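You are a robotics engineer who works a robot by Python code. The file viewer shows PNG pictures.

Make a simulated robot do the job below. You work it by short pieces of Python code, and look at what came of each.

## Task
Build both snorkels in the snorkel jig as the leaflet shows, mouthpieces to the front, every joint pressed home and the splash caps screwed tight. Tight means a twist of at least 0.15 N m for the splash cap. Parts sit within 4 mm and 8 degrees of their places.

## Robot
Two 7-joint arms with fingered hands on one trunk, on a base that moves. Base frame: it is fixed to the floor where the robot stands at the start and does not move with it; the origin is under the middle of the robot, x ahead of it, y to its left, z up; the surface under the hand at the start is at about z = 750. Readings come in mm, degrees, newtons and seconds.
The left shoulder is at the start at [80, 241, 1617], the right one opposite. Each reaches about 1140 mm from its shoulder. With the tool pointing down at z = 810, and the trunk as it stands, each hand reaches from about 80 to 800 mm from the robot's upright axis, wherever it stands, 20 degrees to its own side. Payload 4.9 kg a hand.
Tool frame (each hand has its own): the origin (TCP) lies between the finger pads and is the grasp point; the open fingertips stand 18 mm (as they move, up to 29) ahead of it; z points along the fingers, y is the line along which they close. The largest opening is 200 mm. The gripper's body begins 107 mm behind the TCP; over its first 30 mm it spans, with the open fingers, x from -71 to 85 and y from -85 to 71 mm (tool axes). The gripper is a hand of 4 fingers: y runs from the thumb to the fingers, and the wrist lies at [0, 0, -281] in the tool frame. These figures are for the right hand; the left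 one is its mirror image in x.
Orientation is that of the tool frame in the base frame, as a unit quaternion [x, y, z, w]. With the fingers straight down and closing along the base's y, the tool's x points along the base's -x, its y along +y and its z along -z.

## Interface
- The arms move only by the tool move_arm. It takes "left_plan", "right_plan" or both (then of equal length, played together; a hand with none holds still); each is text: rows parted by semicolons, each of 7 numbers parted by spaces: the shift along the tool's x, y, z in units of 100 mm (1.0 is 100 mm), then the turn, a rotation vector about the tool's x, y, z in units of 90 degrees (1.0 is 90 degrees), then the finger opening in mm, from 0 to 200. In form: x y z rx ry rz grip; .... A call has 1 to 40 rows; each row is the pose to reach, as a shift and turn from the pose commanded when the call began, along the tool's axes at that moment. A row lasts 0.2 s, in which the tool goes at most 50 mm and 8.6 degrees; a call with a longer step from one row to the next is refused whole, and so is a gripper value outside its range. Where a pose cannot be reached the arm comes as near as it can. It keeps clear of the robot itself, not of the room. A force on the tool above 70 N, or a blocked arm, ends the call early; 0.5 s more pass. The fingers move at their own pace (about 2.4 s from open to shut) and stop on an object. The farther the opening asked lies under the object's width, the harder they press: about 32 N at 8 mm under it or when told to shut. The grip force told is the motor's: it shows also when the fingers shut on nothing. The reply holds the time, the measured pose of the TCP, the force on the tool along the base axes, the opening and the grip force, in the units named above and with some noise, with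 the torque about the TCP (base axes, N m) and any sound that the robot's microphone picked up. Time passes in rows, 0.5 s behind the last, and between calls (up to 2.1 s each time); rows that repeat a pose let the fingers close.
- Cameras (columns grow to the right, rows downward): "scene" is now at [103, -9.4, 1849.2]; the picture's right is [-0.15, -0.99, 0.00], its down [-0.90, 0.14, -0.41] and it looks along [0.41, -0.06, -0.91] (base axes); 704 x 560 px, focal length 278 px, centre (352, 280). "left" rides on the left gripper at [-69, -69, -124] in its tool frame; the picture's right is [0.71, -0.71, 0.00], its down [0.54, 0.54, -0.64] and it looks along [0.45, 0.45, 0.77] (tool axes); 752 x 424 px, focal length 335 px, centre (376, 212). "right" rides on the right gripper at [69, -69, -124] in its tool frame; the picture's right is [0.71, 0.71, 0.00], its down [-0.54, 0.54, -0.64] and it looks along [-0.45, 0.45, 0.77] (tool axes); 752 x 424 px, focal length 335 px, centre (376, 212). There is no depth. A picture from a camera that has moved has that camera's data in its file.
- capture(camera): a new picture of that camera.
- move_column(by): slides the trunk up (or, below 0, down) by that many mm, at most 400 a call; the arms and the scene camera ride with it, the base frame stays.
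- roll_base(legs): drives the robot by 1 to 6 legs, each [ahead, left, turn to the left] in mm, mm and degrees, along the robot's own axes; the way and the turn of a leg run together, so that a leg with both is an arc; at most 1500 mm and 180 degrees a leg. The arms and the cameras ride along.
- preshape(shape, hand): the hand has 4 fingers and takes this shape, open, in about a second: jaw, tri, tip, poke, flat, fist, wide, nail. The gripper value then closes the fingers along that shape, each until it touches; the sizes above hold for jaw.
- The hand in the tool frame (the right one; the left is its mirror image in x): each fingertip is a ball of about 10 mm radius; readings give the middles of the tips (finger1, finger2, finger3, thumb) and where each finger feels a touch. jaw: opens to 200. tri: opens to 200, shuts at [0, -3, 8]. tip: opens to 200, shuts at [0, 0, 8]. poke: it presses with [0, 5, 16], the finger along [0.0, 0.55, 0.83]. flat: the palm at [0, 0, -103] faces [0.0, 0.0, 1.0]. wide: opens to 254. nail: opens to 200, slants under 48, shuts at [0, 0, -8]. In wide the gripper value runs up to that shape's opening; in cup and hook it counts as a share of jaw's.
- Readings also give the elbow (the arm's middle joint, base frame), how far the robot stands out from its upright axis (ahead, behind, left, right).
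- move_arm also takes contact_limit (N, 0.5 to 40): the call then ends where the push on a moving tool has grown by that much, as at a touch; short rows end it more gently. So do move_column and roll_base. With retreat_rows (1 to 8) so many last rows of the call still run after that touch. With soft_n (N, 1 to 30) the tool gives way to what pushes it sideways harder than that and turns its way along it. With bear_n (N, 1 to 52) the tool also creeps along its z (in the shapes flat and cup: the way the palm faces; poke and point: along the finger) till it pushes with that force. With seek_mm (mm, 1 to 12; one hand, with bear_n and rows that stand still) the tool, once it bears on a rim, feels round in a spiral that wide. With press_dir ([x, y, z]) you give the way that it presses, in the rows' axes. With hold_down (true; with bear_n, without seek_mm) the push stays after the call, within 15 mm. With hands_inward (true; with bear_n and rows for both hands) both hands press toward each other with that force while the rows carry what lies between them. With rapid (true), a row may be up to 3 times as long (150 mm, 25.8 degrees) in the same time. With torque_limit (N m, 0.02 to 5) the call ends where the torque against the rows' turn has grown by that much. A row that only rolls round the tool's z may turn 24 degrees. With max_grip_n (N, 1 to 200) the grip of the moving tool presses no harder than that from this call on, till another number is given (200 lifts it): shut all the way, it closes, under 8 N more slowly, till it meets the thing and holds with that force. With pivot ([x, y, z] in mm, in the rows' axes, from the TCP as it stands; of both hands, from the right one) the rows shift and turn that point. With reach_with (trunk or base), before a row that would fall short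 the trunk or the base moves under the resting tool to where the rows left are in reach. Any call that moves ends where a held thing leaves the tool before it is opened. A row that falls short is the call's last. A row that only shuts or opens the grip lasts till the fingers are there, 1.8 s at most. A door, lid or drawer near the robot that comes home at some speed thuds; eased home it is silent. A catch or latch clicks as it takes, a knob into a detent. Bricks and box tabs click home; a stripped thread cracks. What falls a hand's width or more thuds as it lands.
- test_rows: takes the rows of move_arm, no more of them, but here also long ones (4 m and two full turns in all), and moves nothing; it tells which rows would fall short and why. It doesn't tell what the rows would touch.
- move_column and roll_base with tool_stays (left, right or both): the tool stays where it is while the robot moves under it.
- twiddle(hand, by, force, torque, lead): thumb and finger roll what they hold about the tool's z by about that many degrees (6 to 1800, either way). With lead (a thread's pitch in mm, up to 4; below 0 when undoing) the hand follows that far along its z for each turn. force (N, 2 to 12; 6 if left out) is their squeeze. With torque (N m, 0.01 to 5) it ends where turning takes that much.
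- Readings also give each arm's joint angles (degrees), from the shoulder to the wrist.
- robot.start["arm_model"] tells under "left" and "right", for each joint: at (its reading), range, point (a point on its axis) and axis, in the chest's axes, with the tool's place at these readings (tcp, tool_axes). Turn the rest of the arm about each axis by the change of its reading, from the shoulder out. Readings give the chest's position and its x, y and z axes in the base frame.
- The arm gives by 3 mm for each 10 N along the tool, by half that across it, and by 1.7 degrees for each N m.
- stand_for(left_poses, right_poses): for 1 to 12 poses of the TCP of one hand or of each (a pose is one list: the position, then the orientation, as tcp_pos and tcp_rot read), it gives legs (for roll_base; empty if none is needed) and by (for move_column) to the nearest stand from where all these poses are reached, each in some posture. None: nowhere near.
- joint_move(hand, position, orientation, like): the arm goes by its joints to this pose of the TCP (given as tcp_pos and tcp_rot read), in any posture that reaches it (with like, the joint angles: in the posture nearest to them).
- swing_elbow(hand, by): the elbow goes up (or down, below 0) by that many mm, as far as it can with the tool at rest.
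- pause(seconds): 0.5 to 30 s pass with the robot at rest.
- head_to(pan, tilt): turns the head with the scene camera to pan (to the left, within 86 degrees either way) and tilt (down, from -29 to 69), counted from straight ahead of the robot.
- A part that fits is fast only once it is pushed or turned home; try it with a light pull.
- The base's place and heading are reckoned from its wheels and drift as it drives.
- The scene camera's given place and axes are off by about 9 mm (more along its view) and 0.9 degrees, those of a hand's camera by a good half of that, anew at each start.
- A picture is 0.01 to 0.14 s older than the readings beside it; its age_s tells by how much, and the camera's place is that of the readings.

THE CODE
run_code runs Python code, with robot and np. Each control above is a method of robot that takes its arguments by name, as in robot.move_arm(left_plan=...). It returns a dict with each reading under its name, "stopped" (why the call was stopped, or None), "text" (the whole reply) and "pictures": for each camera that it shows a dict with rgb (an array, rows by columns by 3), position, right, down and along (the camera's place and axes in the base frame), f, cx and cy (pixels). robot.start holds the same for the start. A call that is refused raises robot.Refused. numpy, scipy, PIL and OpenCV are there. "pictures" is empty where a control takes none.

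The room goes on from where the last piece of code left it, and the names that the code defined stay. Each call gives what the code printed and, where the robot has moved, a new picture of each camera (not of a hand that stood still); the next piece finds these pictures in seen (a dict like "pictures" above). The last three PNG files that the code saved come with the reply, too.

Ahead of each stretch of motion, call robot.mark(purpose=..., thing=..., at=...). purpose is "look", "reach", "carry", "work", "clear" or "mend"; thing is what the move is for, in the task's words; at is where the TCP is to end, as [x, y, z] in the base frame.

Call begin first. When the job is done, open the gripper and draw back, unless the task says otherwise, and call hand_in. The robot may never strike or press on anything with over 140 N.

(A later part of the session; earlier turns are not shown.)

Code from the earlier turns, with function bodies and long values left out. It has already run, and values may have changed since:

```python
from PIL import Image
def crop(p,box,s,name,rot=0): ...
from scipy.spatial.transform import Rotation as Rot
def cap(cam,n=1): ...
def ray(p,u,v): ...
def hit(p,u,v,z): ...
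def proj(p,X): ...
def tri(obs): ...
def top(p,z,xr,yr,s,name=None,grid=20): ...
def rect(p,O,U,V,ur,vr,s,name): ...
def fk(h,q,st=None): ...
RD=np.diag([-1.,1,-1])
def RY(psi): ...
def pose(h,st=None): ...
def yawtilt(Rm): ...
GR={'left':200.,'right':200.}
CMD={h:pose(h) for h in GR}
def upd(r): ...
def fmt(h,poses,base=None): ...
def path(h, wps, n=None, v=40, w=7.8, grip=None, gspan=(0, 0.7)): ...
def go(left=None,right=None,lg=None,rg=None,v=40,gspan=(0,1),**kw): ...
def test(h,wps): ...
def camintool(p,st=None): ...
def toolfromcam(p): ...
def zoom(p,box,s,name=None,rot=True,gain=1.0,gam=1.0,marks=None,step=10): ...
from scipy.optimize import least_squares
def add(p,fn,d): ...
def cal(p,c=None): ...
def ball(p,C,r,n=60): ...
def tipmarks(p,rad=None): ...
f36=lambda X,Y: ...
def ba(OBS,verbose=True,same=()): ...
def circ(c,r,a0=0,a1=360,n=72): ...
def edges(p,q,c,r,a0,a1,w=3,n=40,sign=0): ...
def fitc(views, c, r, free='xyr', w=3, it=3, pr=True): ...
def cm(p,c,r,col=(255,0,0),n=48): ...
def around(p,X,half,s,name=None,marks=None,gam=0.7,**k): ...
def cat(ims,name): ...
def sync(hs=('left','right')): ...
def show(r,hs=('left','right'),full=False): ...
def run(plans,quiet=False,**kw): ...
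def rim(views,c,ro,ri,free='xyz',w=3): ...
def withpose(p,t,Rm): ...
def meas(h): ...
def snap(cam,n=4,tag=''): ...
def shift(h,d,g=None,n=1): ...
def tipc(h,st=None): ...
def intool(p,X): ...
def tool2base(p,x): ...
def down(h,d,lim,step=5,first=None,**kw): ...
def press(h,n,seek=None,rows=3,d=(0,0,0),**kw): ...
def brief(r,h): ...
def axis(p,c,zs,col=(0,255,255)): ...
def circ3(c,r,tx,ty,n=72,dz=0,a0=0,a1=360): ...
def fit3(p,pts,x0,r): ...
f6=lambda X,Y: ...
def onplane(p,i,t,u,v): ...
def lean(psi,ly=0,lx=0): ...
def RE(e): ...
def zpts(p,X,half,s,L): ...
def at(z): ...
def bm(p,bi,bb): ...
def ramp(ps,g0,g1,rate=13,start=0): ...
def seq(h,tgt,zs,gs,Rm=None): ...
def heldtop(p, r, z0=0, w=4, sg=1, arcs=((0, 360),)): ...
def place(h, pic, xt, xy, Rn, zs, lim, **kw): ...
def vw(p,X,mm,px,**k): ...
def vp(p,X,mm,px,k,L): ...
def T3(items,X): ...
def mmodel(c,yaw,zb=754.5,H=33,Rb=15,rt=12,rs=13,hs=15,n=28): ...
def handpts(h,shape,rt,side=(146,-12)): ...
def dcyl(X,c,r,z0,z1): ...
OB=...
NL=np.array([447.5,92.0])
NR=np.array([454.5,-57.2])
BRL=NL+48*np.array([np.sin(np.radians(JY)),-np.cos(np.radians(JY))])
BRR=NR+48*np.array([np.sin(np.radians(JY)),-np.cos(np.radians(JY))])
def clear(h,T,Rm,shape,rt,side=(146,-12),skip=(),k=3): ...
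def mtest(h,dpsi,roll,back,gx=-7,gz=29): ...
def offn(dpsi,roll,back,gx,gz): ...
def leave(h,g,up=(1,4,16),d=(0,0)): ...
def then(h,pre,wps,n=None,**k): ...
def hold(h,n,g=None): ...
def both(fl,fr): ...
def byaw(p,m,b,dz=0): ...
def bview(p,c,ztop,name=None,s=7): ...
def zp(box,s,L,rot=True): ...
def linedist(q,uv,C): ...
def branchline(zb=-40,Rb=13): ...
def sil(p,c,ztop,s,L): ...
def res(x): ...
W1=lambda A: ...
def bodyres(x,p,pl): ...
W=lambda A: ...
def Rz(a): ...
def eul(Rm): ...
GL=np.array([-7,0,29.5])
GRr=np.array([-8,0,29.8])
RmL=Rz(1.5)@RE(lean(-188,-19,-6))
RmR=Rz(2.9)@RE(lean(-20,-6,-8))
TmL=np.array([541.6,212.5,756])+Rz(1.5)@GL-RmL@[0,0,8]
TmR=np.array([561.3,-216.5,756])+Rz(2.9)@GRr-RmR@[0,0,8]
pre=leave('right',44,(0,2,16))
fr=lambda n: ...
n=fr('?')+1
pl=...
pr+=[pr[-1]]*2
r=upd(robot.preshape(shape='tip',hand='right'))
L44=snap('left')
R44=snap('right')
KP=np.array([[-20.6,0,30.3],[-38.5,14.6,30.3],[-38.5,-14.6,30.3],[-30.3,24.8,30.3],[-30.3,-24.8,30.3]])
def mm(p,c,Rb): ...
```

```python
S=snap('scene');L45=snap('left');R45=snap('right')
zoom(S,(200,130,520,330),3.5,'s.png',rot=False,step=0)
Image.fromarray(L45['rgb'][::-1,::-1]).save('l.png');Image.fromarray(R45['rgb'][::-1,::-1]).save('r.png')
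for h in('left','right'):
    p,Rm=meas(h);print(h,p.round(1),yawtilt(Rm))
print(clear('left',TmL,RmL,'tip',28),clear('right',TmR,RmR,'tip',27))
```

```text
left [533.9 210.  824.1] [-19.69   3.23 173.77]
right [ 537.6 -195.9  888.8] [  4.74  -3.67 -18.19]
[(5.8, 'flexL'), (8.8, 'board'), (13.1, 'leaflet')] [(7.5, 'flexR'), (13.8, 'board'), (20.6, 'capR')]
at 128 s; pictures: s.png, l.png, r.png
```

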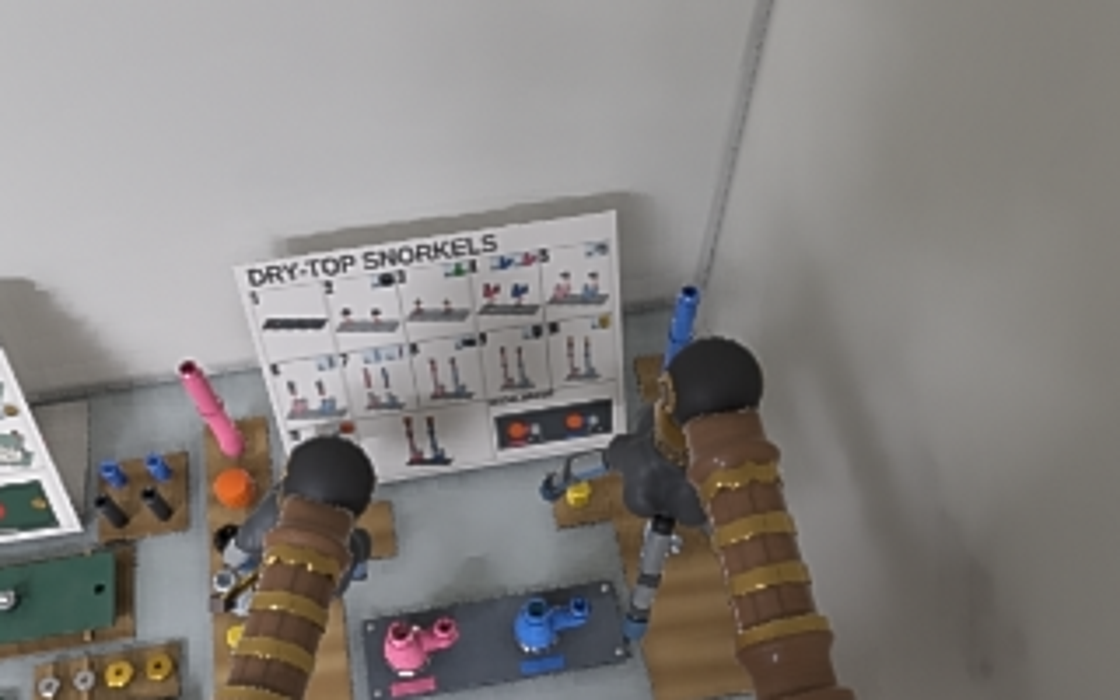

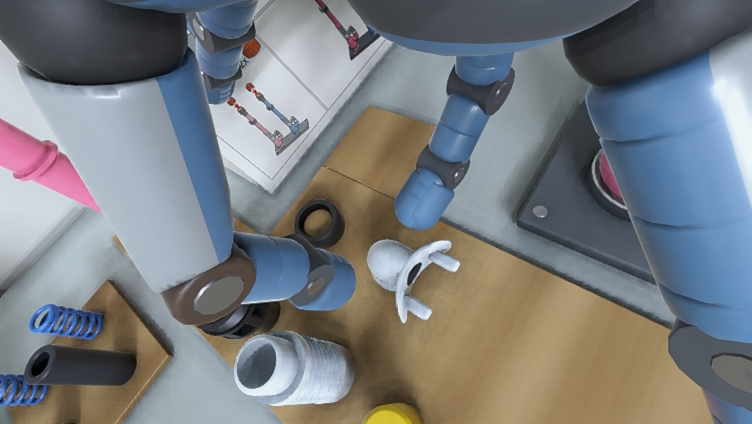

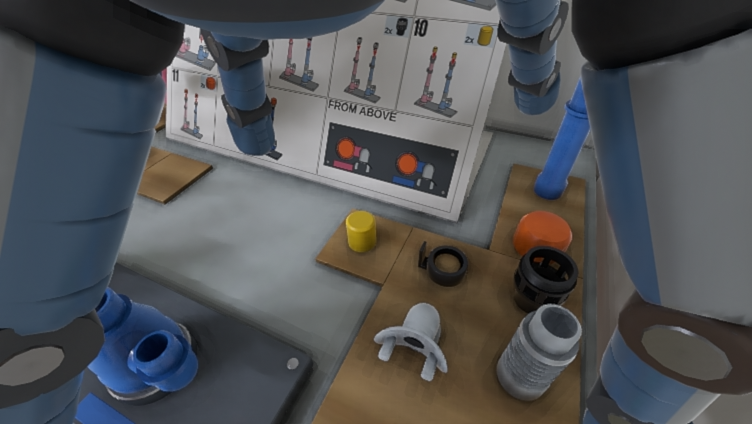

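```python
TmL=TmL+[0,-0.4,0]; TmR=TmR+[0.5,0,0]
robot.mark(purpose='reach',thing='mouthpiece',at=TmL.tolist())
n=14
pr=path('right',[(TmR+[-4,8,75],eul(RmR)),(TmR+[0,0,30],eul(RmR))],n)
pr=ramp(pr,200,35,14)
for p,Rm,g in pr: print(p.round(0),g,clear('right',p,Rm,'tip',g/2+10+ (12 if g>35 else 0),k=2))
pl=seq('left',TmL,[815,803,795,793,793],[36]*5)+seq('left',TmL,[793]*9,[26,16,8,0,0,0,0,0,0])
r=run({'left':pl,'right':pr},max_grip_n=13)
L45=snap('left');R45=snap('right')
cat([around(L45,TmL,70,5),around(R45,TmR+[0,0,-8],70,5)],'a.png')
```

```text
[ 541. -197.  888.] 186 [(31.1, 'wall'), (49.7, 'flexR')]
[ 543. -200.  884.] 172 [(34.0, 'wall'), (42.2, 'flexR')]
[ 545. -204.  880.] 158 [(34.6, 'flexR'), (36.8, 'wall')]
[ 547. -207.  875.] 144 [(27.6, 'flexR'), (38.7, 'wall')]
[ 548. -209.  870.] 130 [(21.5, 'flexR'), (40.4, 'wall')]
[ 549. -211.  865.] 116 [(16.8, 'flexR'), (43.2, 'wall')]
[ 550. -213.  859.] 102 [(13.3, 'flexR'), (46.1, 'wall')]
[ 551. -214.  853.] 88 [(11.4, 'flexR'), (49.2, 'wall')]
[ 552. -215.  848.] 74 [(10.9, 'flexR'), (52.6, 'wall')]
[ 552. -216.  842.] 60 [(10.2, 'flexR'), (56.1, 'wall')]
[ 552. -217.  836.] 46 [(10.1, 'flexR'), (53.5, 'board')]
[ 553. -218.  830.] 35 [(13.0, 'flexR'), (50.2, 'board')]
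[ 553. -218.  826.] 35 [(11.9, 'flexR'), (45.8, 'board')]
[ 553. -218.  824.] 35 [(10.9, 'flexR'), (43.7, 'board')]
left err [ 0.8 -0.3 -0.3]
right err [-2.2 -1.4 -2.4]
t 131.4 stopped: None chest [4.8, 0.8, 1617.4]
left pos [534.7 209.  792.7] rpy [-19.64, 3.35, 173.83] F [0.1, -0.1, 0.8] T [0.0, -0.03, -0.02] w 21.2 g 13.0
   tips [[-124.3, -0.1, 2.6], [0.1, 19.1, 7.4], [120.5, 0.1, 4.4], [0.4, -17.7, 7.2]] elbow [120.6, 226.7, 1171.5] q [-17.7, 0.4, 1.4, 79.8, -20.3, -81.0, -75.9]
right pos [ 550.5 -219.2  821.3] rpy [8.4, -5.18, -17.26] F [0.5, 0.5, -0.6] T [-0.01, 0.0, -0.01] w 37.2 g 0.1
   tips [[143.1, 0.0, -9.6], [0.1, 25.7, 7.8], [-139.9, 0.1, -8.0], [0.0, -29.8, 8.0]] elbow [105.3, -242.0, 1168.6] q [3.8, -2.5, -2.4, 88.7, 6.6, -78.9, -75.4]
  * left_touch [None, [-0.3, 13.1, 6.8], None, [-0.3, -11.1, 6.8]]
at 131 s; pictures: scene, right, left, a.png
```

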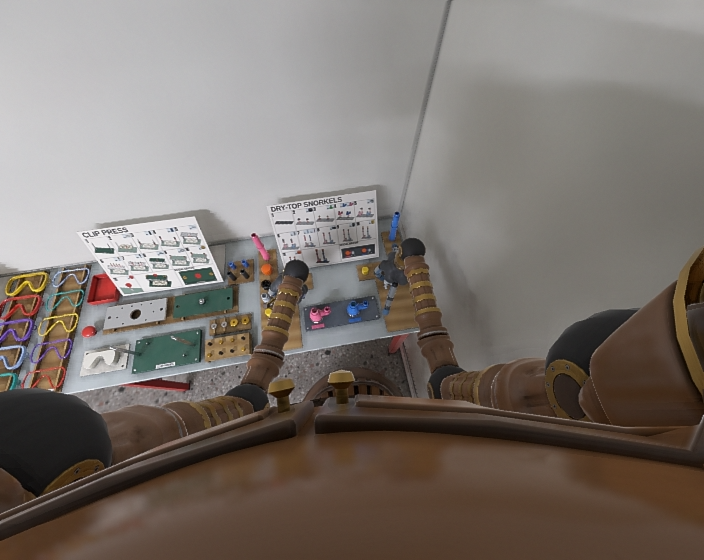

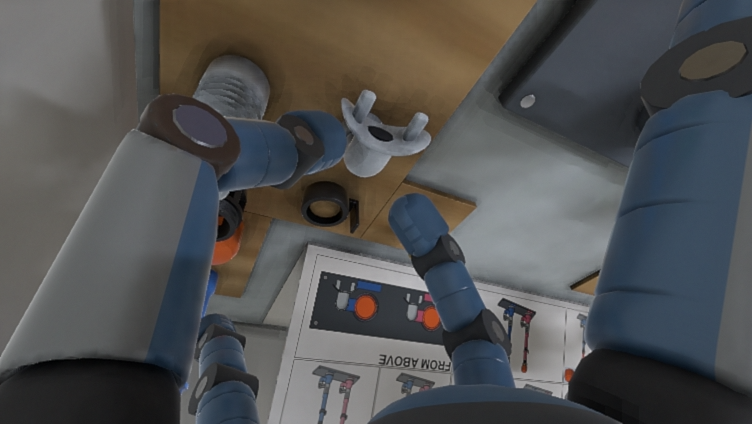

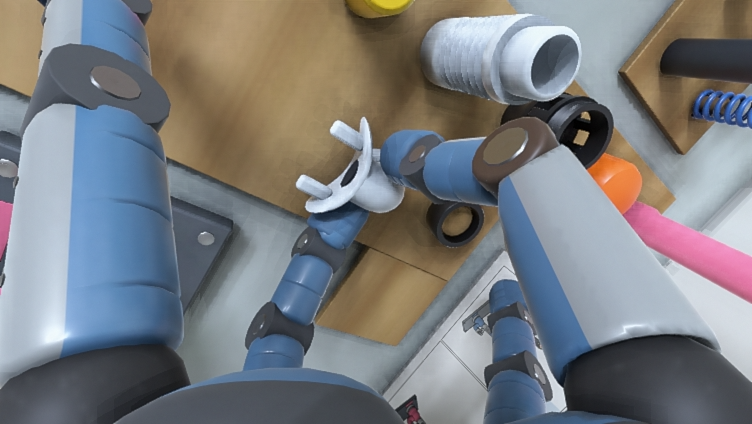

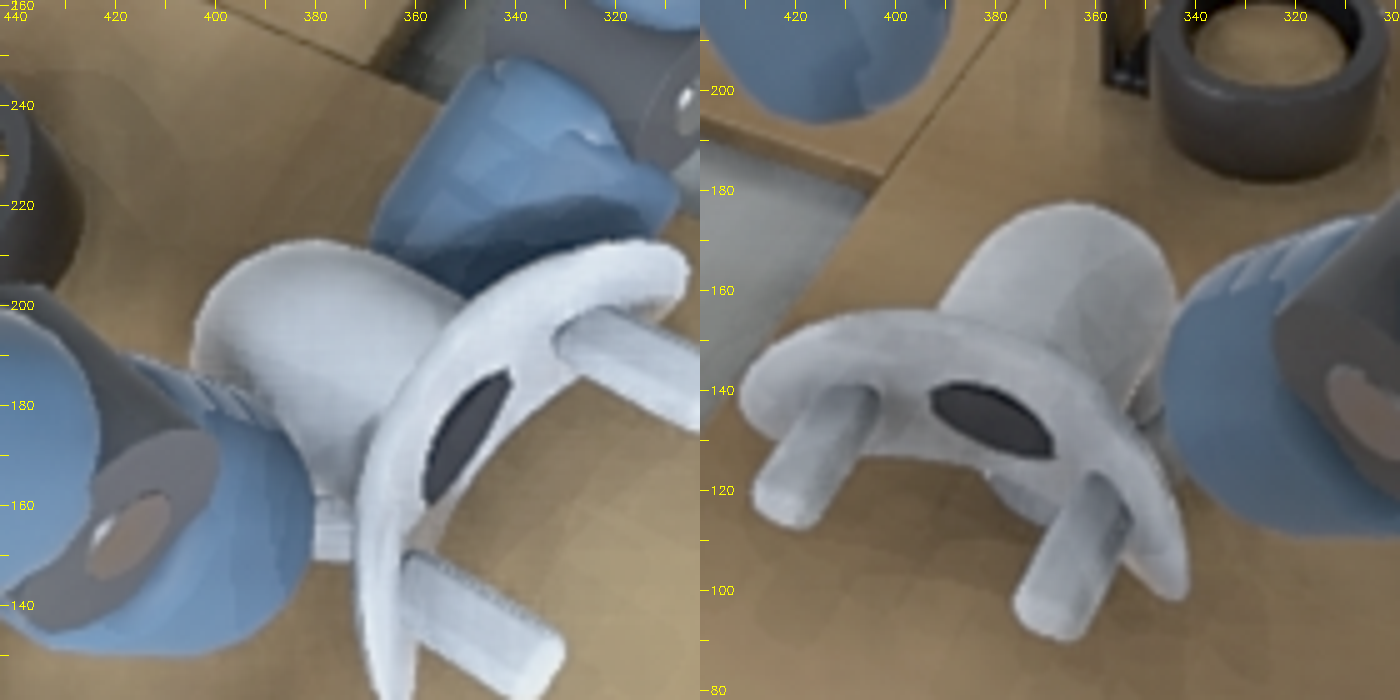

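```python
cL5=np.array([542.8,212.2,754.5]);cR5=np.array([563,-216.5,754.5])
cat([around(L45,TmL+[-10,0,-8],70,5,marks=mm(L45,cL5,Rz(1.5))),around(R45,TmR+[-10,0,-8],70,5,marks=mm(R45,cR5,Rz(2.9)))],'a.png')
for h in('left','right'):
    p,Rm=meas(h);print(h,p.round(1),yawtilt(Rm))
print(toolfromcam(R45)[0],toolfromcam(L45)[0])
```

```text
left [534.7 209.  792.7] [-19.64   3.35 173.83]
right [ 550.5 -219.2  821.3] [  8.4   -5.18 -17.26]
[ 550.53160952 -219.1565553   821.25387667] [534.69894849 209.02117437 792.69368518]
at 131 s; pictures: a.png
```

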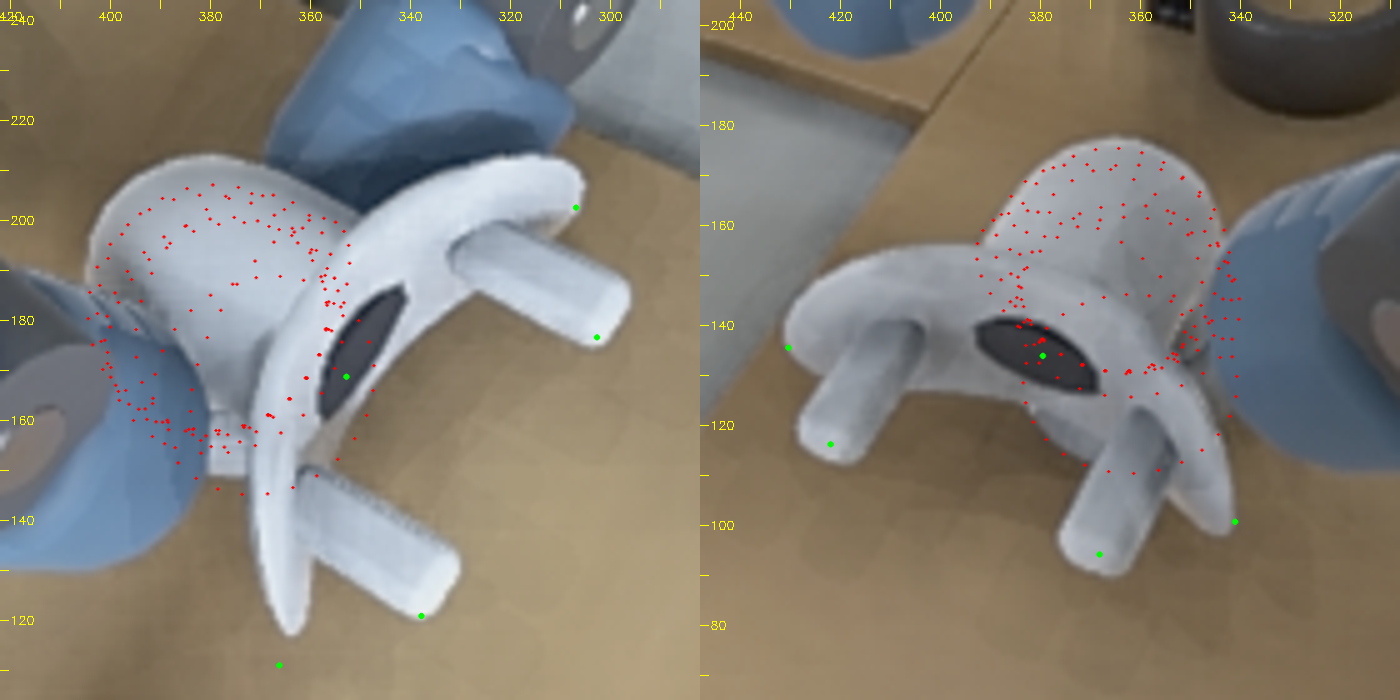

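```python
RjL=Rz(1)@RmL
offL=Rz(1)@(TmL+[0.8,-0.3,-0.3]-(cL5+[-1.5,-1,1.5]))
hov=np.r_[BRL[:2],846]+offL
print(hov)
robot.mark(purpose='carry',thing='mouthpiece',at=hov.tolist())
wl=[(TmL+[0,-1,22],eul(RmL)),(TmL+[-4,-22,85],eul(RmL)),(hov+[22,30,26],eul(RjL)),(hov+[1,1,10],eul(RjL)),(hov,eul(RjL))]
n=max(14,path('left',wl,'?',v=32))
pl=path('left',wl,n,v=32)
for p,Rm,g in pl: print(p.round(0),clear('left',p,Rm,'tip',20,side=(122,3),k=2))
tr=TmR+[1.2,0.8,1.0]
pr=seq('right',tr,[815,804,797,tr[2],tr[2]],[35]*5)+seq('right',tr,[tr[2]]*(n-5),[26,16,8]+[0]*(n-8))
r=run({'left':pl,'right':pr},max_grip_n=13)
L46=snap('left');R46=snap('right')
cat([around(L46,hov+[0,0,-20],80,4.4),around(R46,TmR+[-10,0,-8],70,5,marks=mm(R46,cR5,Rz(2.9)))],'a.png')
```

```text
[442.97159762  41.72109228 882.72271141]
[534. 209. 805.] [(16.2, 'flexL'), (23.6, 'board')]
[534. 207. 827.] [(24.7, 'flexL'), (41.4, 'leaflet')]
[533. 202. 848.] [(39.6, 'flexL'), (52.2, 'leaflet')]
[531. 194. 869.] [(56.0, 'flexL'), (63.2, 'leaflet')]
[527. 179. 884.] [(71.7, 'bodyL'), (74.4, 'leaflet')]
[518. 161. 892.] [(63.3, 'bodyL'), (86.6, 'leaflet')]
[508. 142. 898.] [(56.3, 'bodyL'), (99.1, 'leaflet')]
[497. 123. 903.] [(47.8, 'bodyL'), (111.4, 'leaflet')]
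[486. 105. 906.] [(42.7, 'bodyL'), (106.8, 'bodyR')]
[474.  86. 908.] [(42.8, 'bodyL'), (94.6, 'bodyR')]
[462.  68. 908.] [(47.1, 'bodyL'), (81.7, 'bodyR')]
[450.  51. 902.] [(45.1, 'bodyL'), (65.7, 'bodyR')]
[444.  42. 890.] [(35.8, 'bodyL'), (52.5, 'bodyR')]
[443.  42. 883.] [(28.9, 'bodyL'), (46.8, 'bodyR')]
left err [-0.1  1.8  0.6]
right err [-2.1 -1.  -2. ]
t 135.3 stopped: None chest [3.7, -1.5, 1615.9]
left pos [442.8  43.5 883.3] rpy [-19.72, 3.11, 174.79] F [-0.3, 0.6, -0.4] T [-0.03, 0.02, 0.03] w 21.2 g 13.0
   tips [[-124.3, -0.1, 2.6], [0.1, 19.1, 7.4], [120.5, 0.1, 4.4], [-0.1, -17.0, 6.6]] elbow [104.3, 218.2, 1170.4] q [-28.6, -1.4, -11.7, 94.4, -18.5, -101.5, -56.7]
right pos [ 551.8 -218.   792.7] rpy [8.48, -5.2, -17.21] F [0.5, 2.6, -0.3] T [0.01, -0.01, -0.02] w 22.1 g 12.8
   tips [[116.4, 0.5, 5.9], [0.6, 18.9, 6.7], [-115.9, 0.2, 7.0], [0.2, -18.6, 7.2]] elbow [109.3, -243.1, 1168.7] q [3.7, -1.5, -2.4, 83.7, 6.9, -74.8, -75.9]
  * left_touch [None, [0.4, 12.0, 6.7], None, [0.8, -10.6, 7.1]]
  * right_touch [None, [-0.6, 10.5, 6.8], None, [-0.4, -11.9, 6.8]]
at 135 s; pictures: scene, right, left, a.png
```

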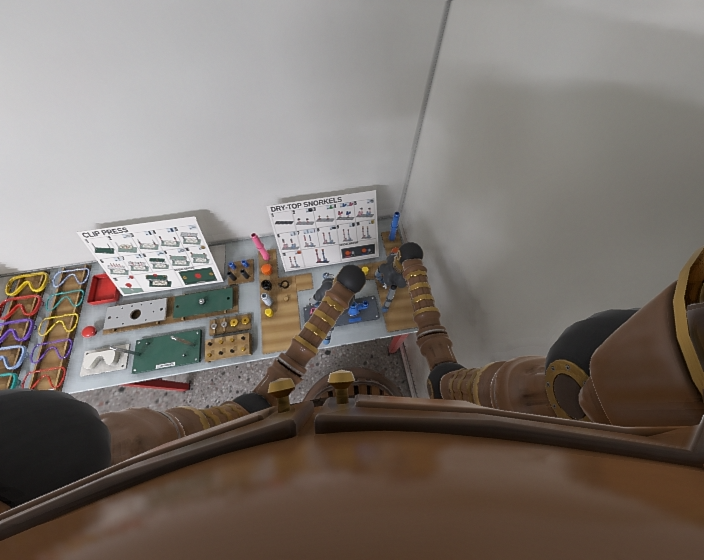

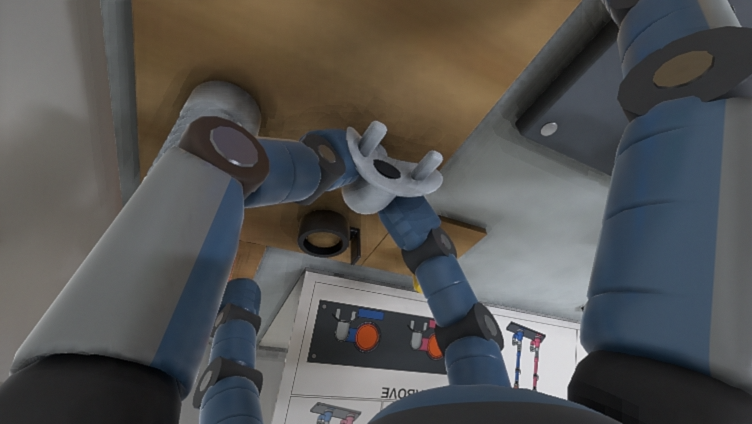

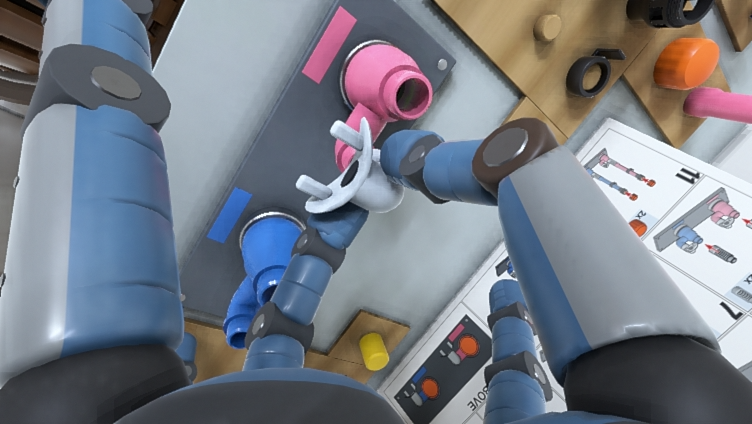

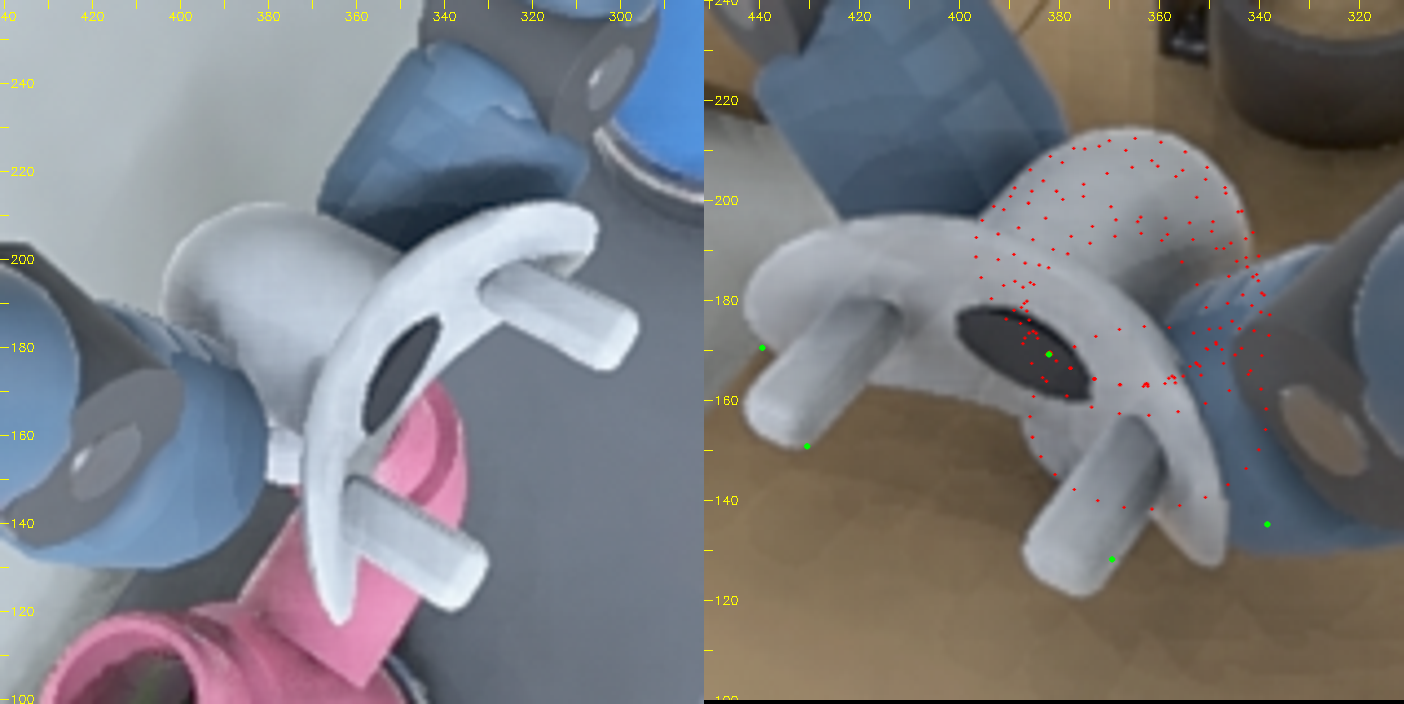

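```python
zoom(L46,(285,105,415,225),9,'a.png',rot=False,gam=1.2)
zoom(R46,(330,110,455,225),9,'b.png',rot=False,gam=0.8)
```

```text
at 135 s; pictures: a.png, b.png
```

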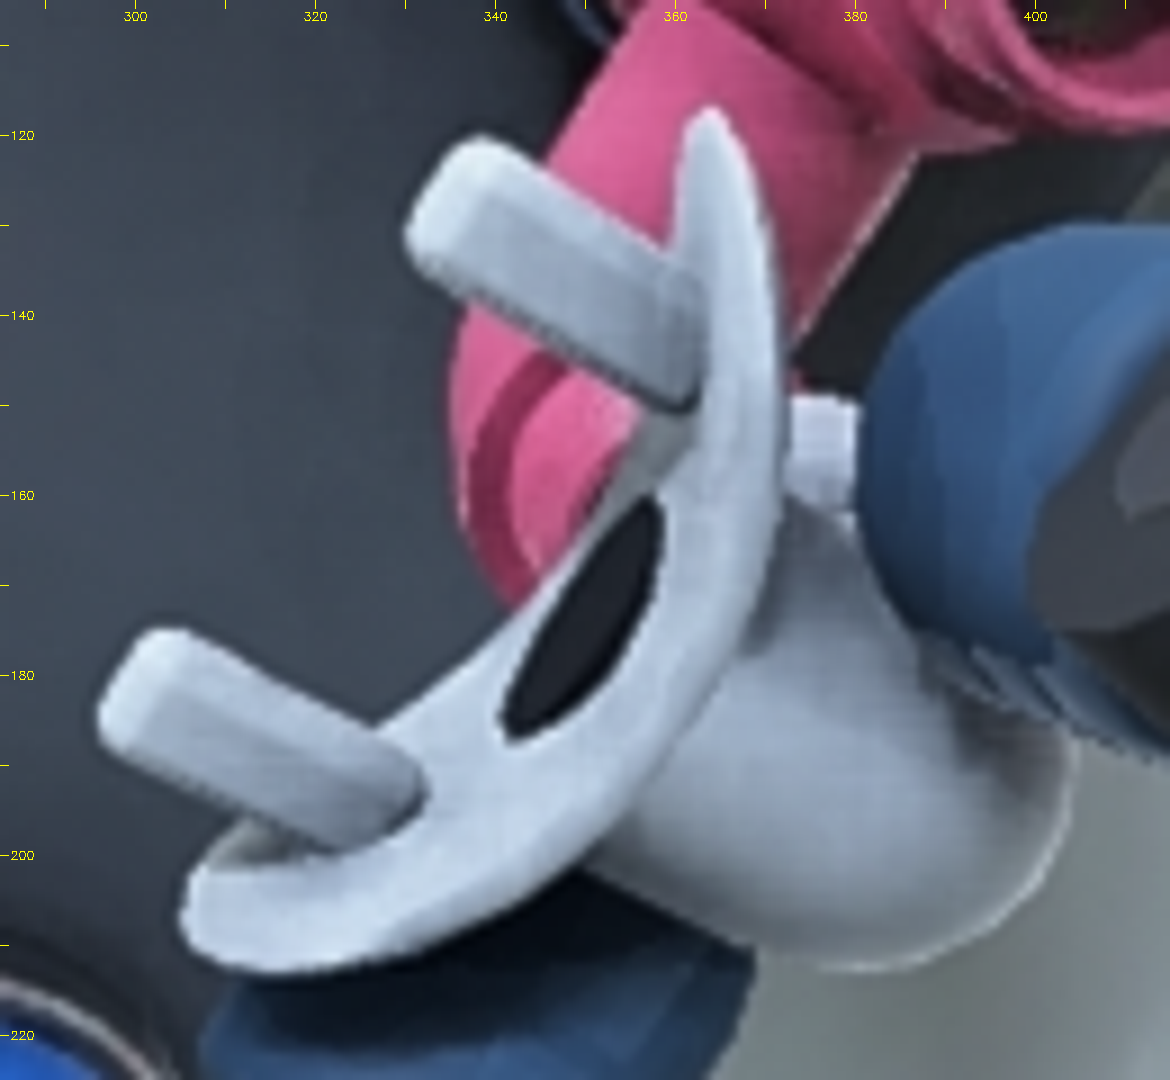

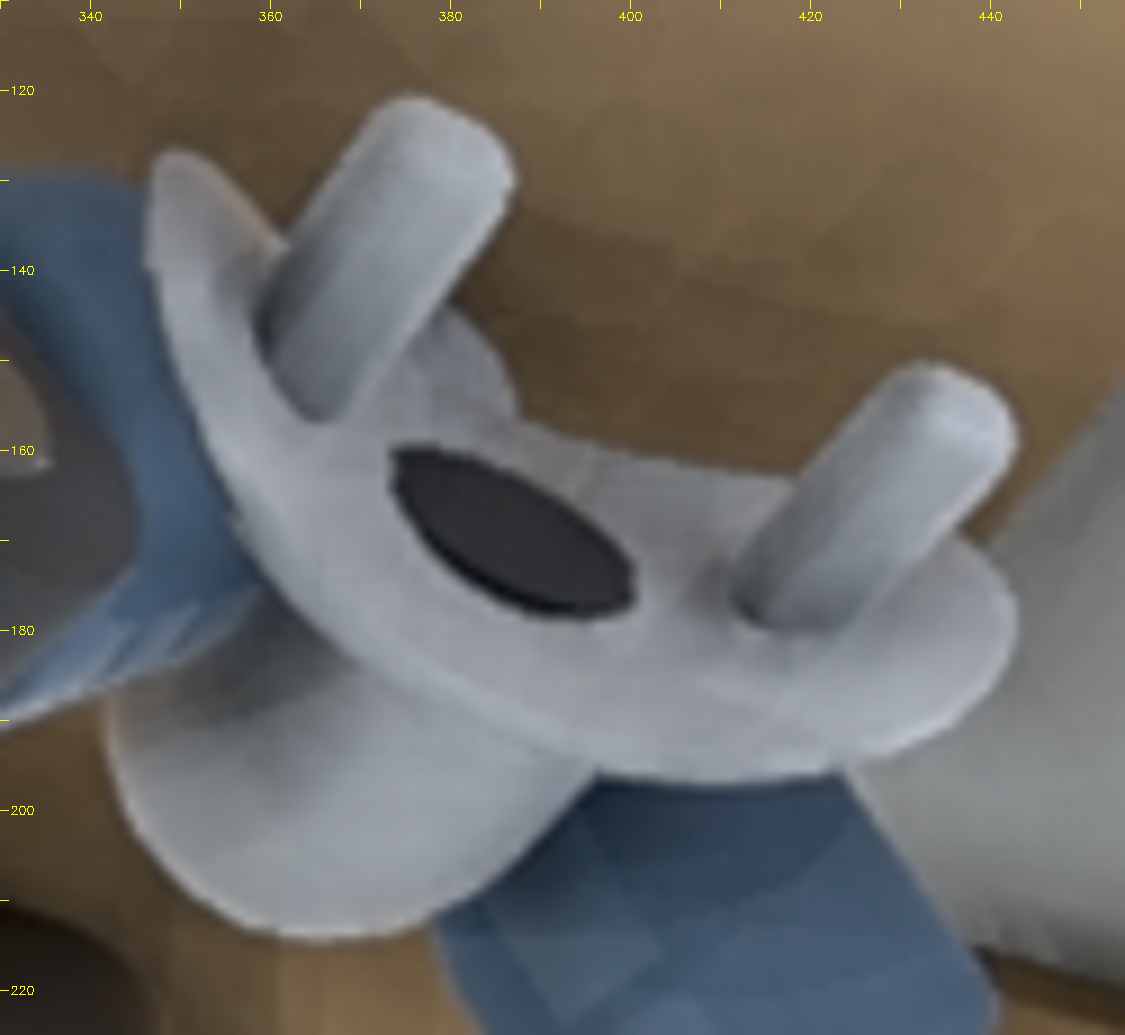

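```python
aa=np.radians(np.linspace(0,90,40));CLm=np.vstack([np.c_[-12+12*np.cos(aa),0*aa,18.3+12*np.sin(aa)],np.c_[np.linspace(-12,-22,20),np.zeros(20),np.full(20,30.3)]])
def raymin(q,uv,P):
    d=ray(q,*uv);d=d/np.linalg.norm(d);W=P-q['position'];return np.linalg.norm(W-np.outer(W@d,d),axis=1).min()
def fitm(p,kp,el,so,c0,yaw0,pri=0.05):
    q=cal(p)
    def f(x):
        Rb=Rot.from_rotvec([x[3],x[4],0],degrees=True).as_matrix()@Rz(x[5]);c=x[:3]
        o=list(((proj(q,KP[:3]@Rb.T+c)-kp)*0.4).ravel())
        o+=[raymin(q,uv,CLm@Rb.T+c)-x[6] for uv in el]
        ring=circ([0,0,0],13.1,n=720)@Rb.T+c
        for uv in so:
            P=proj(q,ring);k=np.argmin(np.linalg.norm(P-uv,axis=1));cc=proj(q,c)
            o.append(0.45*np.linalg.norm(P[k]-uv)*np.sign(np.linalg.norm(uv-cc)-np.linalg.norm(P[k]-cc)))
        o+=[pri*x[3],pri*x[4],0.5*(x[6]-12.2)]
        return np.array(o)
    s=least_squares(f,np.r_[c0,0,0,yaw0,12.2],diff_step=None,x_scale=1,jac='3-point')
    J=s.jac;print('fit',s.x.round(2),'rms',np.sqrt(np.mean(s.fun**2)).round(2),'sd',(0.3*np.sqrt(np.diag(np.linalg.inv(J.T@J)))).round(2))
    x=s.x;return x[:3],Rot.from_rotvec([x[3],x[4],0],degrees=True).as_matrix()@Rz(x[5])
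zl=lambda P:np.array(P)/9+[285,105];zr=lambda P:np.array(P)/9+[330,110]
FL=(zl([(582,620),(447,190),(138,678)]),zl([(600,878),(700,927),(780,957),(865,968),(950,950),(1020,900),(1062,830),(1076,760)]),zl([(795,398),(830,396),(856,402)]))
FR=(zr([(513,530),(963,412),(455,148)]),zr([(105,710),(130,810),(190,885),(260,928),(330,938),(410,925),(490,878),(560,812),(590,778)]),zr([(455,310),(490,345),(512,385),(518,412)]))
cl,Rl=fitm(L46,*FL,[451,45,846],2.5)
cl0,Rl0=fitm(L45,*FL,cL5,1.5)
cr,Rr=fitm(R46,*FR,cR5,-5)
print(intool(L46,cl),intool(R46,cr),intool(L46,cl+Rl@GL),intool(R46,cr+Rr@GRr))
mL=fitc([(L46,0,360,0)],[448.5,92.3,843.5],9.6,'xyz')
print(BRL,BRR,NL,NR)
mk=mm(L46,cl,Rl)+[cm(L46,mL[:3],9.6),cm(L46,[BRL[0]+1,BRL[1],835.5],10,(0,255,255)),cm(L46,[BRL[0]+1,BRL[1],821.5],10,(0,255,255)),cm(L46,[BRL[0]+1,BRL[1],821.5],12.8,(255,255,0))]
cat([zoom(L46,(290,60,440,225),5.5,rot=False,marks=mk),zoom(R46,(330,110,455,225),6,rot=False,gam=0.8,marks=mm(R46,cr,Rr))],'a.png')
```

```text
fit [453.17  47.26 849.5    4.5   -4.84   3.19  11.66] rms 0.22 sd [0.82 0.59 1.37 1.45 1.08 0.48 0.34]
fit [545.22 212.53 758.91   4.32  -5.14   2.24  11.66] rms 0.22 sd [0.83 0.59 1.37 1.43 1.09 0.48 0.34]
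fit [ 561.31 -216.37  758.15    3.5    -1.59   -3.08   11.54] rms 0.37 sd [0.93 0.72 1.15 0.69 0.52 0.45 0.27]
[ 8.09  7.19 33.87] [-5.4  -0.87 35.42] [0.49 0.67 5.25] [-0.1  -0.31  5.03]
circle [446.96  91.36 844.2    9.6 ] n 40 med 0.11
[449.55188177  44.0438765 ] [ 456.55188177 -105.1561235 ] [447.5  92. ] [454.5 -57.2]
at 135 s; pictures: a.png
```

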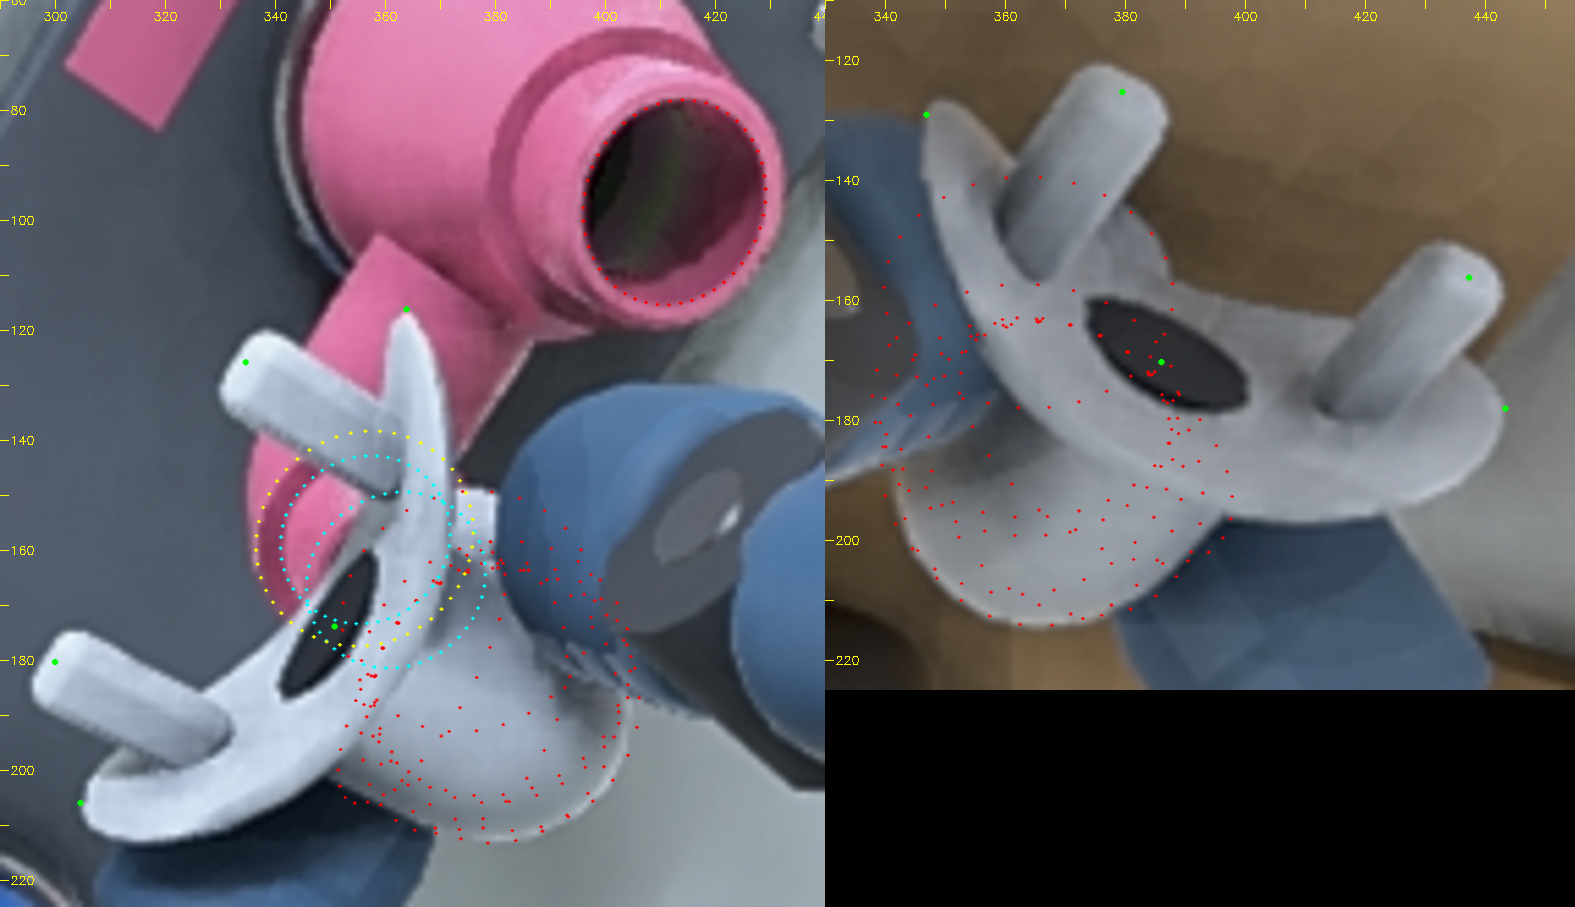

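```python
zoom(L44,(285,90,395,195),10,'a.png',rot=False,gam=1.2)
zoom(R45,(335,80,440,185),10,'b.png',rot=False,gam=0.8)
```

```text
at 135 s; pictures: a.png, b.png
```

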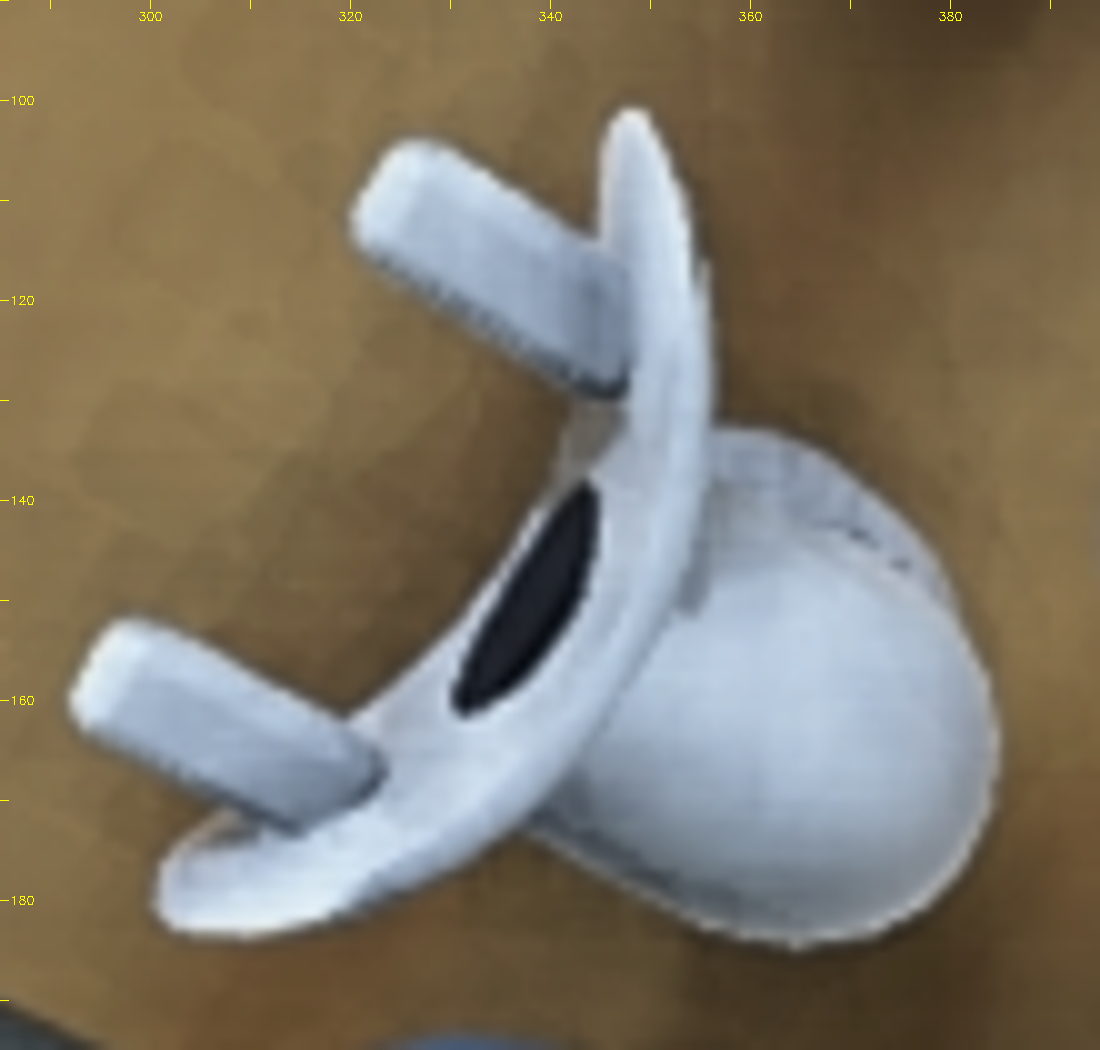

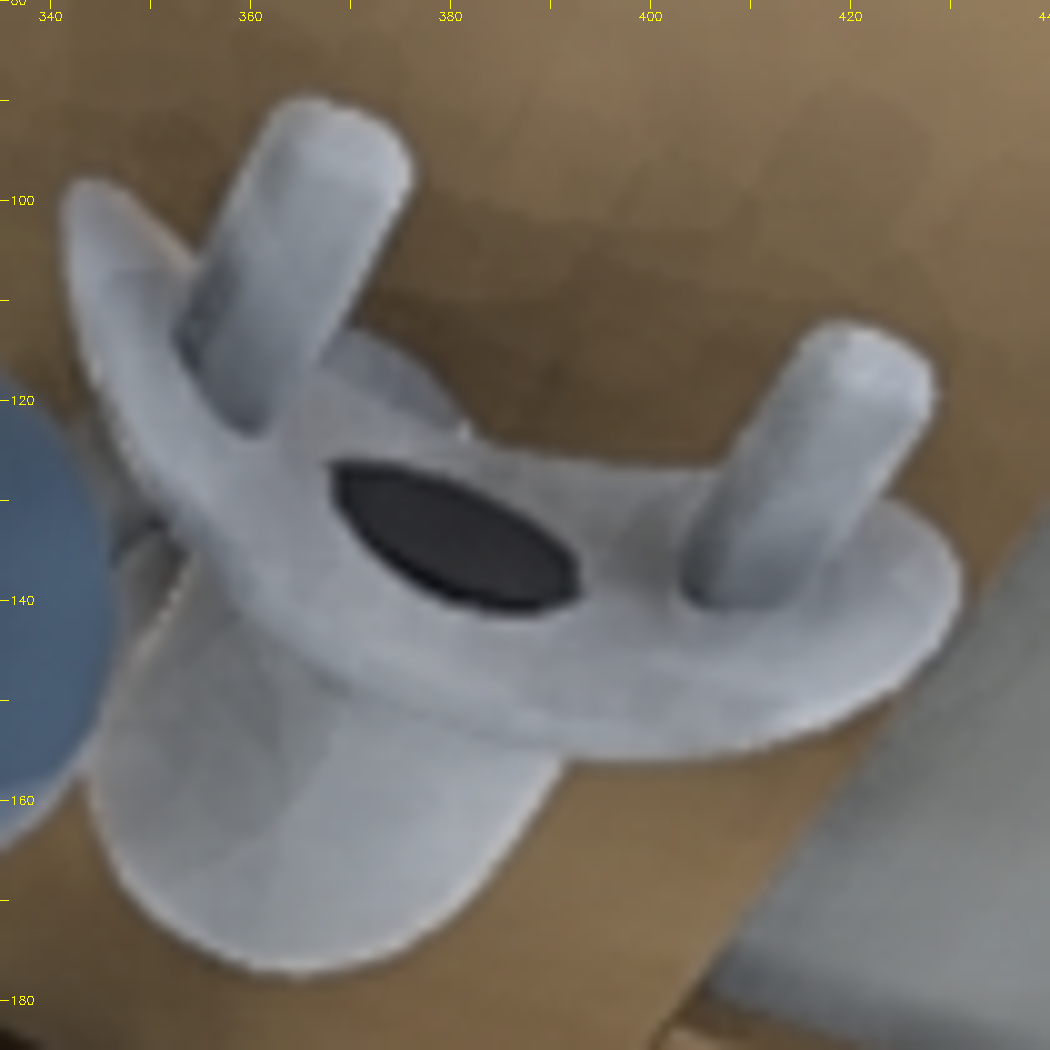

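```python
z1=lambda P:np.array(P)/10+[285,90];z2=lambda P:np.array(P)/10+[335,80]
F44=(z1([(526,598),(390,190),(105,672)]),z1([(535,830),(610,875),(700,922),(790,945),(880,932),(950,885),(990,810),(1000,740),(985,665)]),z1([(715,430),(770,432),(830,462)]))
F45=(z2([(457,535),(878,368),(348,145)]),z2([(90,790),(125,885),(200,950),(290,975),(380,955),(460,900),(520,830),(562,765)]),z2([(350,328),(400,345),(440,380),(468,428)]))
def mres(q,F,c,Rb,m):
    H,hx,tx,ty,tz,Rb_,rt,rs=m
    K=np.array([[hx,0,H],[tx,ty,H+tz],[tx,-ty,H+tz]])
    CL=np.vstack([np.c_[np.zeros(10),np.zeros(10),np.linspace(10,H-Rb_,10)],np.c_[-Rb_+Rb_*np.cos(aa),0*aa,H-Rb_+Rb_*np.sin(aa)],np.c_[np.linspace(-Rb_,-24,20),np.zeros(20),np.full(20,H)]])
    o=list(((proj(q,K@Rb.T+c)-F[0])*0.4).ravel())
    o+=[raymin(q,uv,CL@Rb.T+c)-rt for uv in F[1]]
    n=Rb[:,2]
    for uv in F[2]:
        d=ray(q,*uv);X=q['position']+d*((c-q['position'])@n)/(d@n);o.append(np.linalg.norm(X-c)-rs)
    return o
RV=lambda a,b,y:Rot.from_rotvec([a,b,0],degrees=True).as_matrix()@Rz(y)
m0=np.array([30.3,-20.6,-38.5,14.6,0,12,12.2,13.1])
Q=[cal(p) for p in(L44,R45,L46,R46)]
def f(x):
    m=x[:8];o=[]
    o+=mres(Q[0],F44,x[8:11],Rz(x[11]),m);o+=mres(Q[1],F45,x[12:15],Rz(x[15]),m)
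    o+=mres(Q[2],FL,x[16:19],RV(*x[19:22]),m);o+=mres(Q[3],FR,x[22:25],RV(*x[25:28]),m)
    o+=list((m-m0)*np.array([.15,.15,.15,.4,.3,.1,.2,.4]))+[0.3*(x[10]-755),0.3*(x[14]-755)]+list(0.03*x[[19,20,25,26]])
    return np.array(o)
s=least_squares(f,np.r_[m0,cL5,1.5,cR5,2.9,cl,0,0,2.5,cr,0,0,-3]);x=s.x
sd=0.25*np.sqrt(np.diag(np.linalg.inv(s.jac.T@s.jac)))
np.set_printoptions(suppress=True)
print('rms',np.sqrt(np.mean(s.fun**2)));print(x[:8].round(2));print(x[8:16].round(2));print(x[16:22].round(2),sd[16:22].round(2));print(x[22:].round(2),sd[22:].round(2))
MM=x[:8].copy();cl,Rl,cr,Rr=x[16:19].copy(),RV(*x[19:22]),x[22:25].copy(),RV(*x[25:28])
print(intool(L46,cl),intool(R46,cr),intool(L46,cl+Rl@GL),intool(R46,cr+Rr@GRr))
t,Rm=toolfromcam(L45);print('left on peg',tool2base(L45,intool(L46,cl)))
```

```text
rms 0.11670073680268232
[ 30.45 -21.45 -38.91  14.49  -0.01   7.8   11.06  12.87]
[ 542.22  212.57  754.88    2.2   562.95 -216.55  755.14    2.25]
[452.45  46.57 847.31   3.98  -2.2    2.68] [0.93 0.39 0.99 1.02 1.08 0.46]
[ 562.22 -215.6   755.6     2.67   -0.49   -2.86] [0.67 0.54 0.76 0.81 0.51 0.46]
[ 7.32  8.61 35.64] [-5.81 -0.27 38.14] [1.04 1.57 6.83] [-0.95  0.85  7.69]
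left on peg [544.49535612 211.85399456 756.72245185]
at 135 s; pictures: none, as the robot has not moved
```

```python
t,Rm=toolfromcam(L46)
Rle=RV(3.4,-1.9,2.68)
xt=intool(L46,cl)
Rn=Rz(2.5)@Rle.T@Rm
tg=np.array([449.3,43.5])
Tend=np.r_[tg,822]-Rn@xt
print(Tend,yawtilt(Rn),clear('left',Tend,Rn,'tip',20,side=(122,3)))
robot.mark(purpose='work',thing='mouthpiece',at=Tend.tolist())
r=place('left',L46,xt,tg,Rn,[843,840,837,833,829,825,822,819,816],14)
L47=snap('left')
print(tool2base(L47,xt))
zoom(L47,(270,40,470,230),5,'a.png',rot=False)
```

```text
[440.89236618  42.61561261 858.42051142] [-16.16   1.52 174.76] [(8.2, 'bodyL'), (34.0, 'bodyR'), (77.9, 'board')]
left err [ 1.9 -0.6  4.8]
t 137.6 stopped: None chest [3.2, -0.6, 1617.0]
left pos [442.8  42.  857.3] rpy [-16.38, 1.98, 175.03] F [0.4, 3.0, 10.2] T [0.03, -0.01, 0.03] w 21.6 g 12.6
   tips [[-128.0, 0.0, 0.9], [-0.4, 18.0, 7.0], [117.0, 0.0, 6.3], [0.4, -18.4, 7.4]] elbow [99.5, 222.1, 1168.9] q [-27.6, -1.6, -10.8, 91.6, -15.1, -97.3, -57.2]
  * left_touch [None, [1.3, 11.0, 7.1], None, [1.0, -11.1, 6.5]]
  * right_touch [None, [-0.7, 10.8, 7.0], None, [-0.6, -12.1, 6.4]]
  * heard snap
['heard: snap']
[451.52951125  43.08978566 820.9221557 ]
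at 138 s; pictures: scene, left, a.png
```

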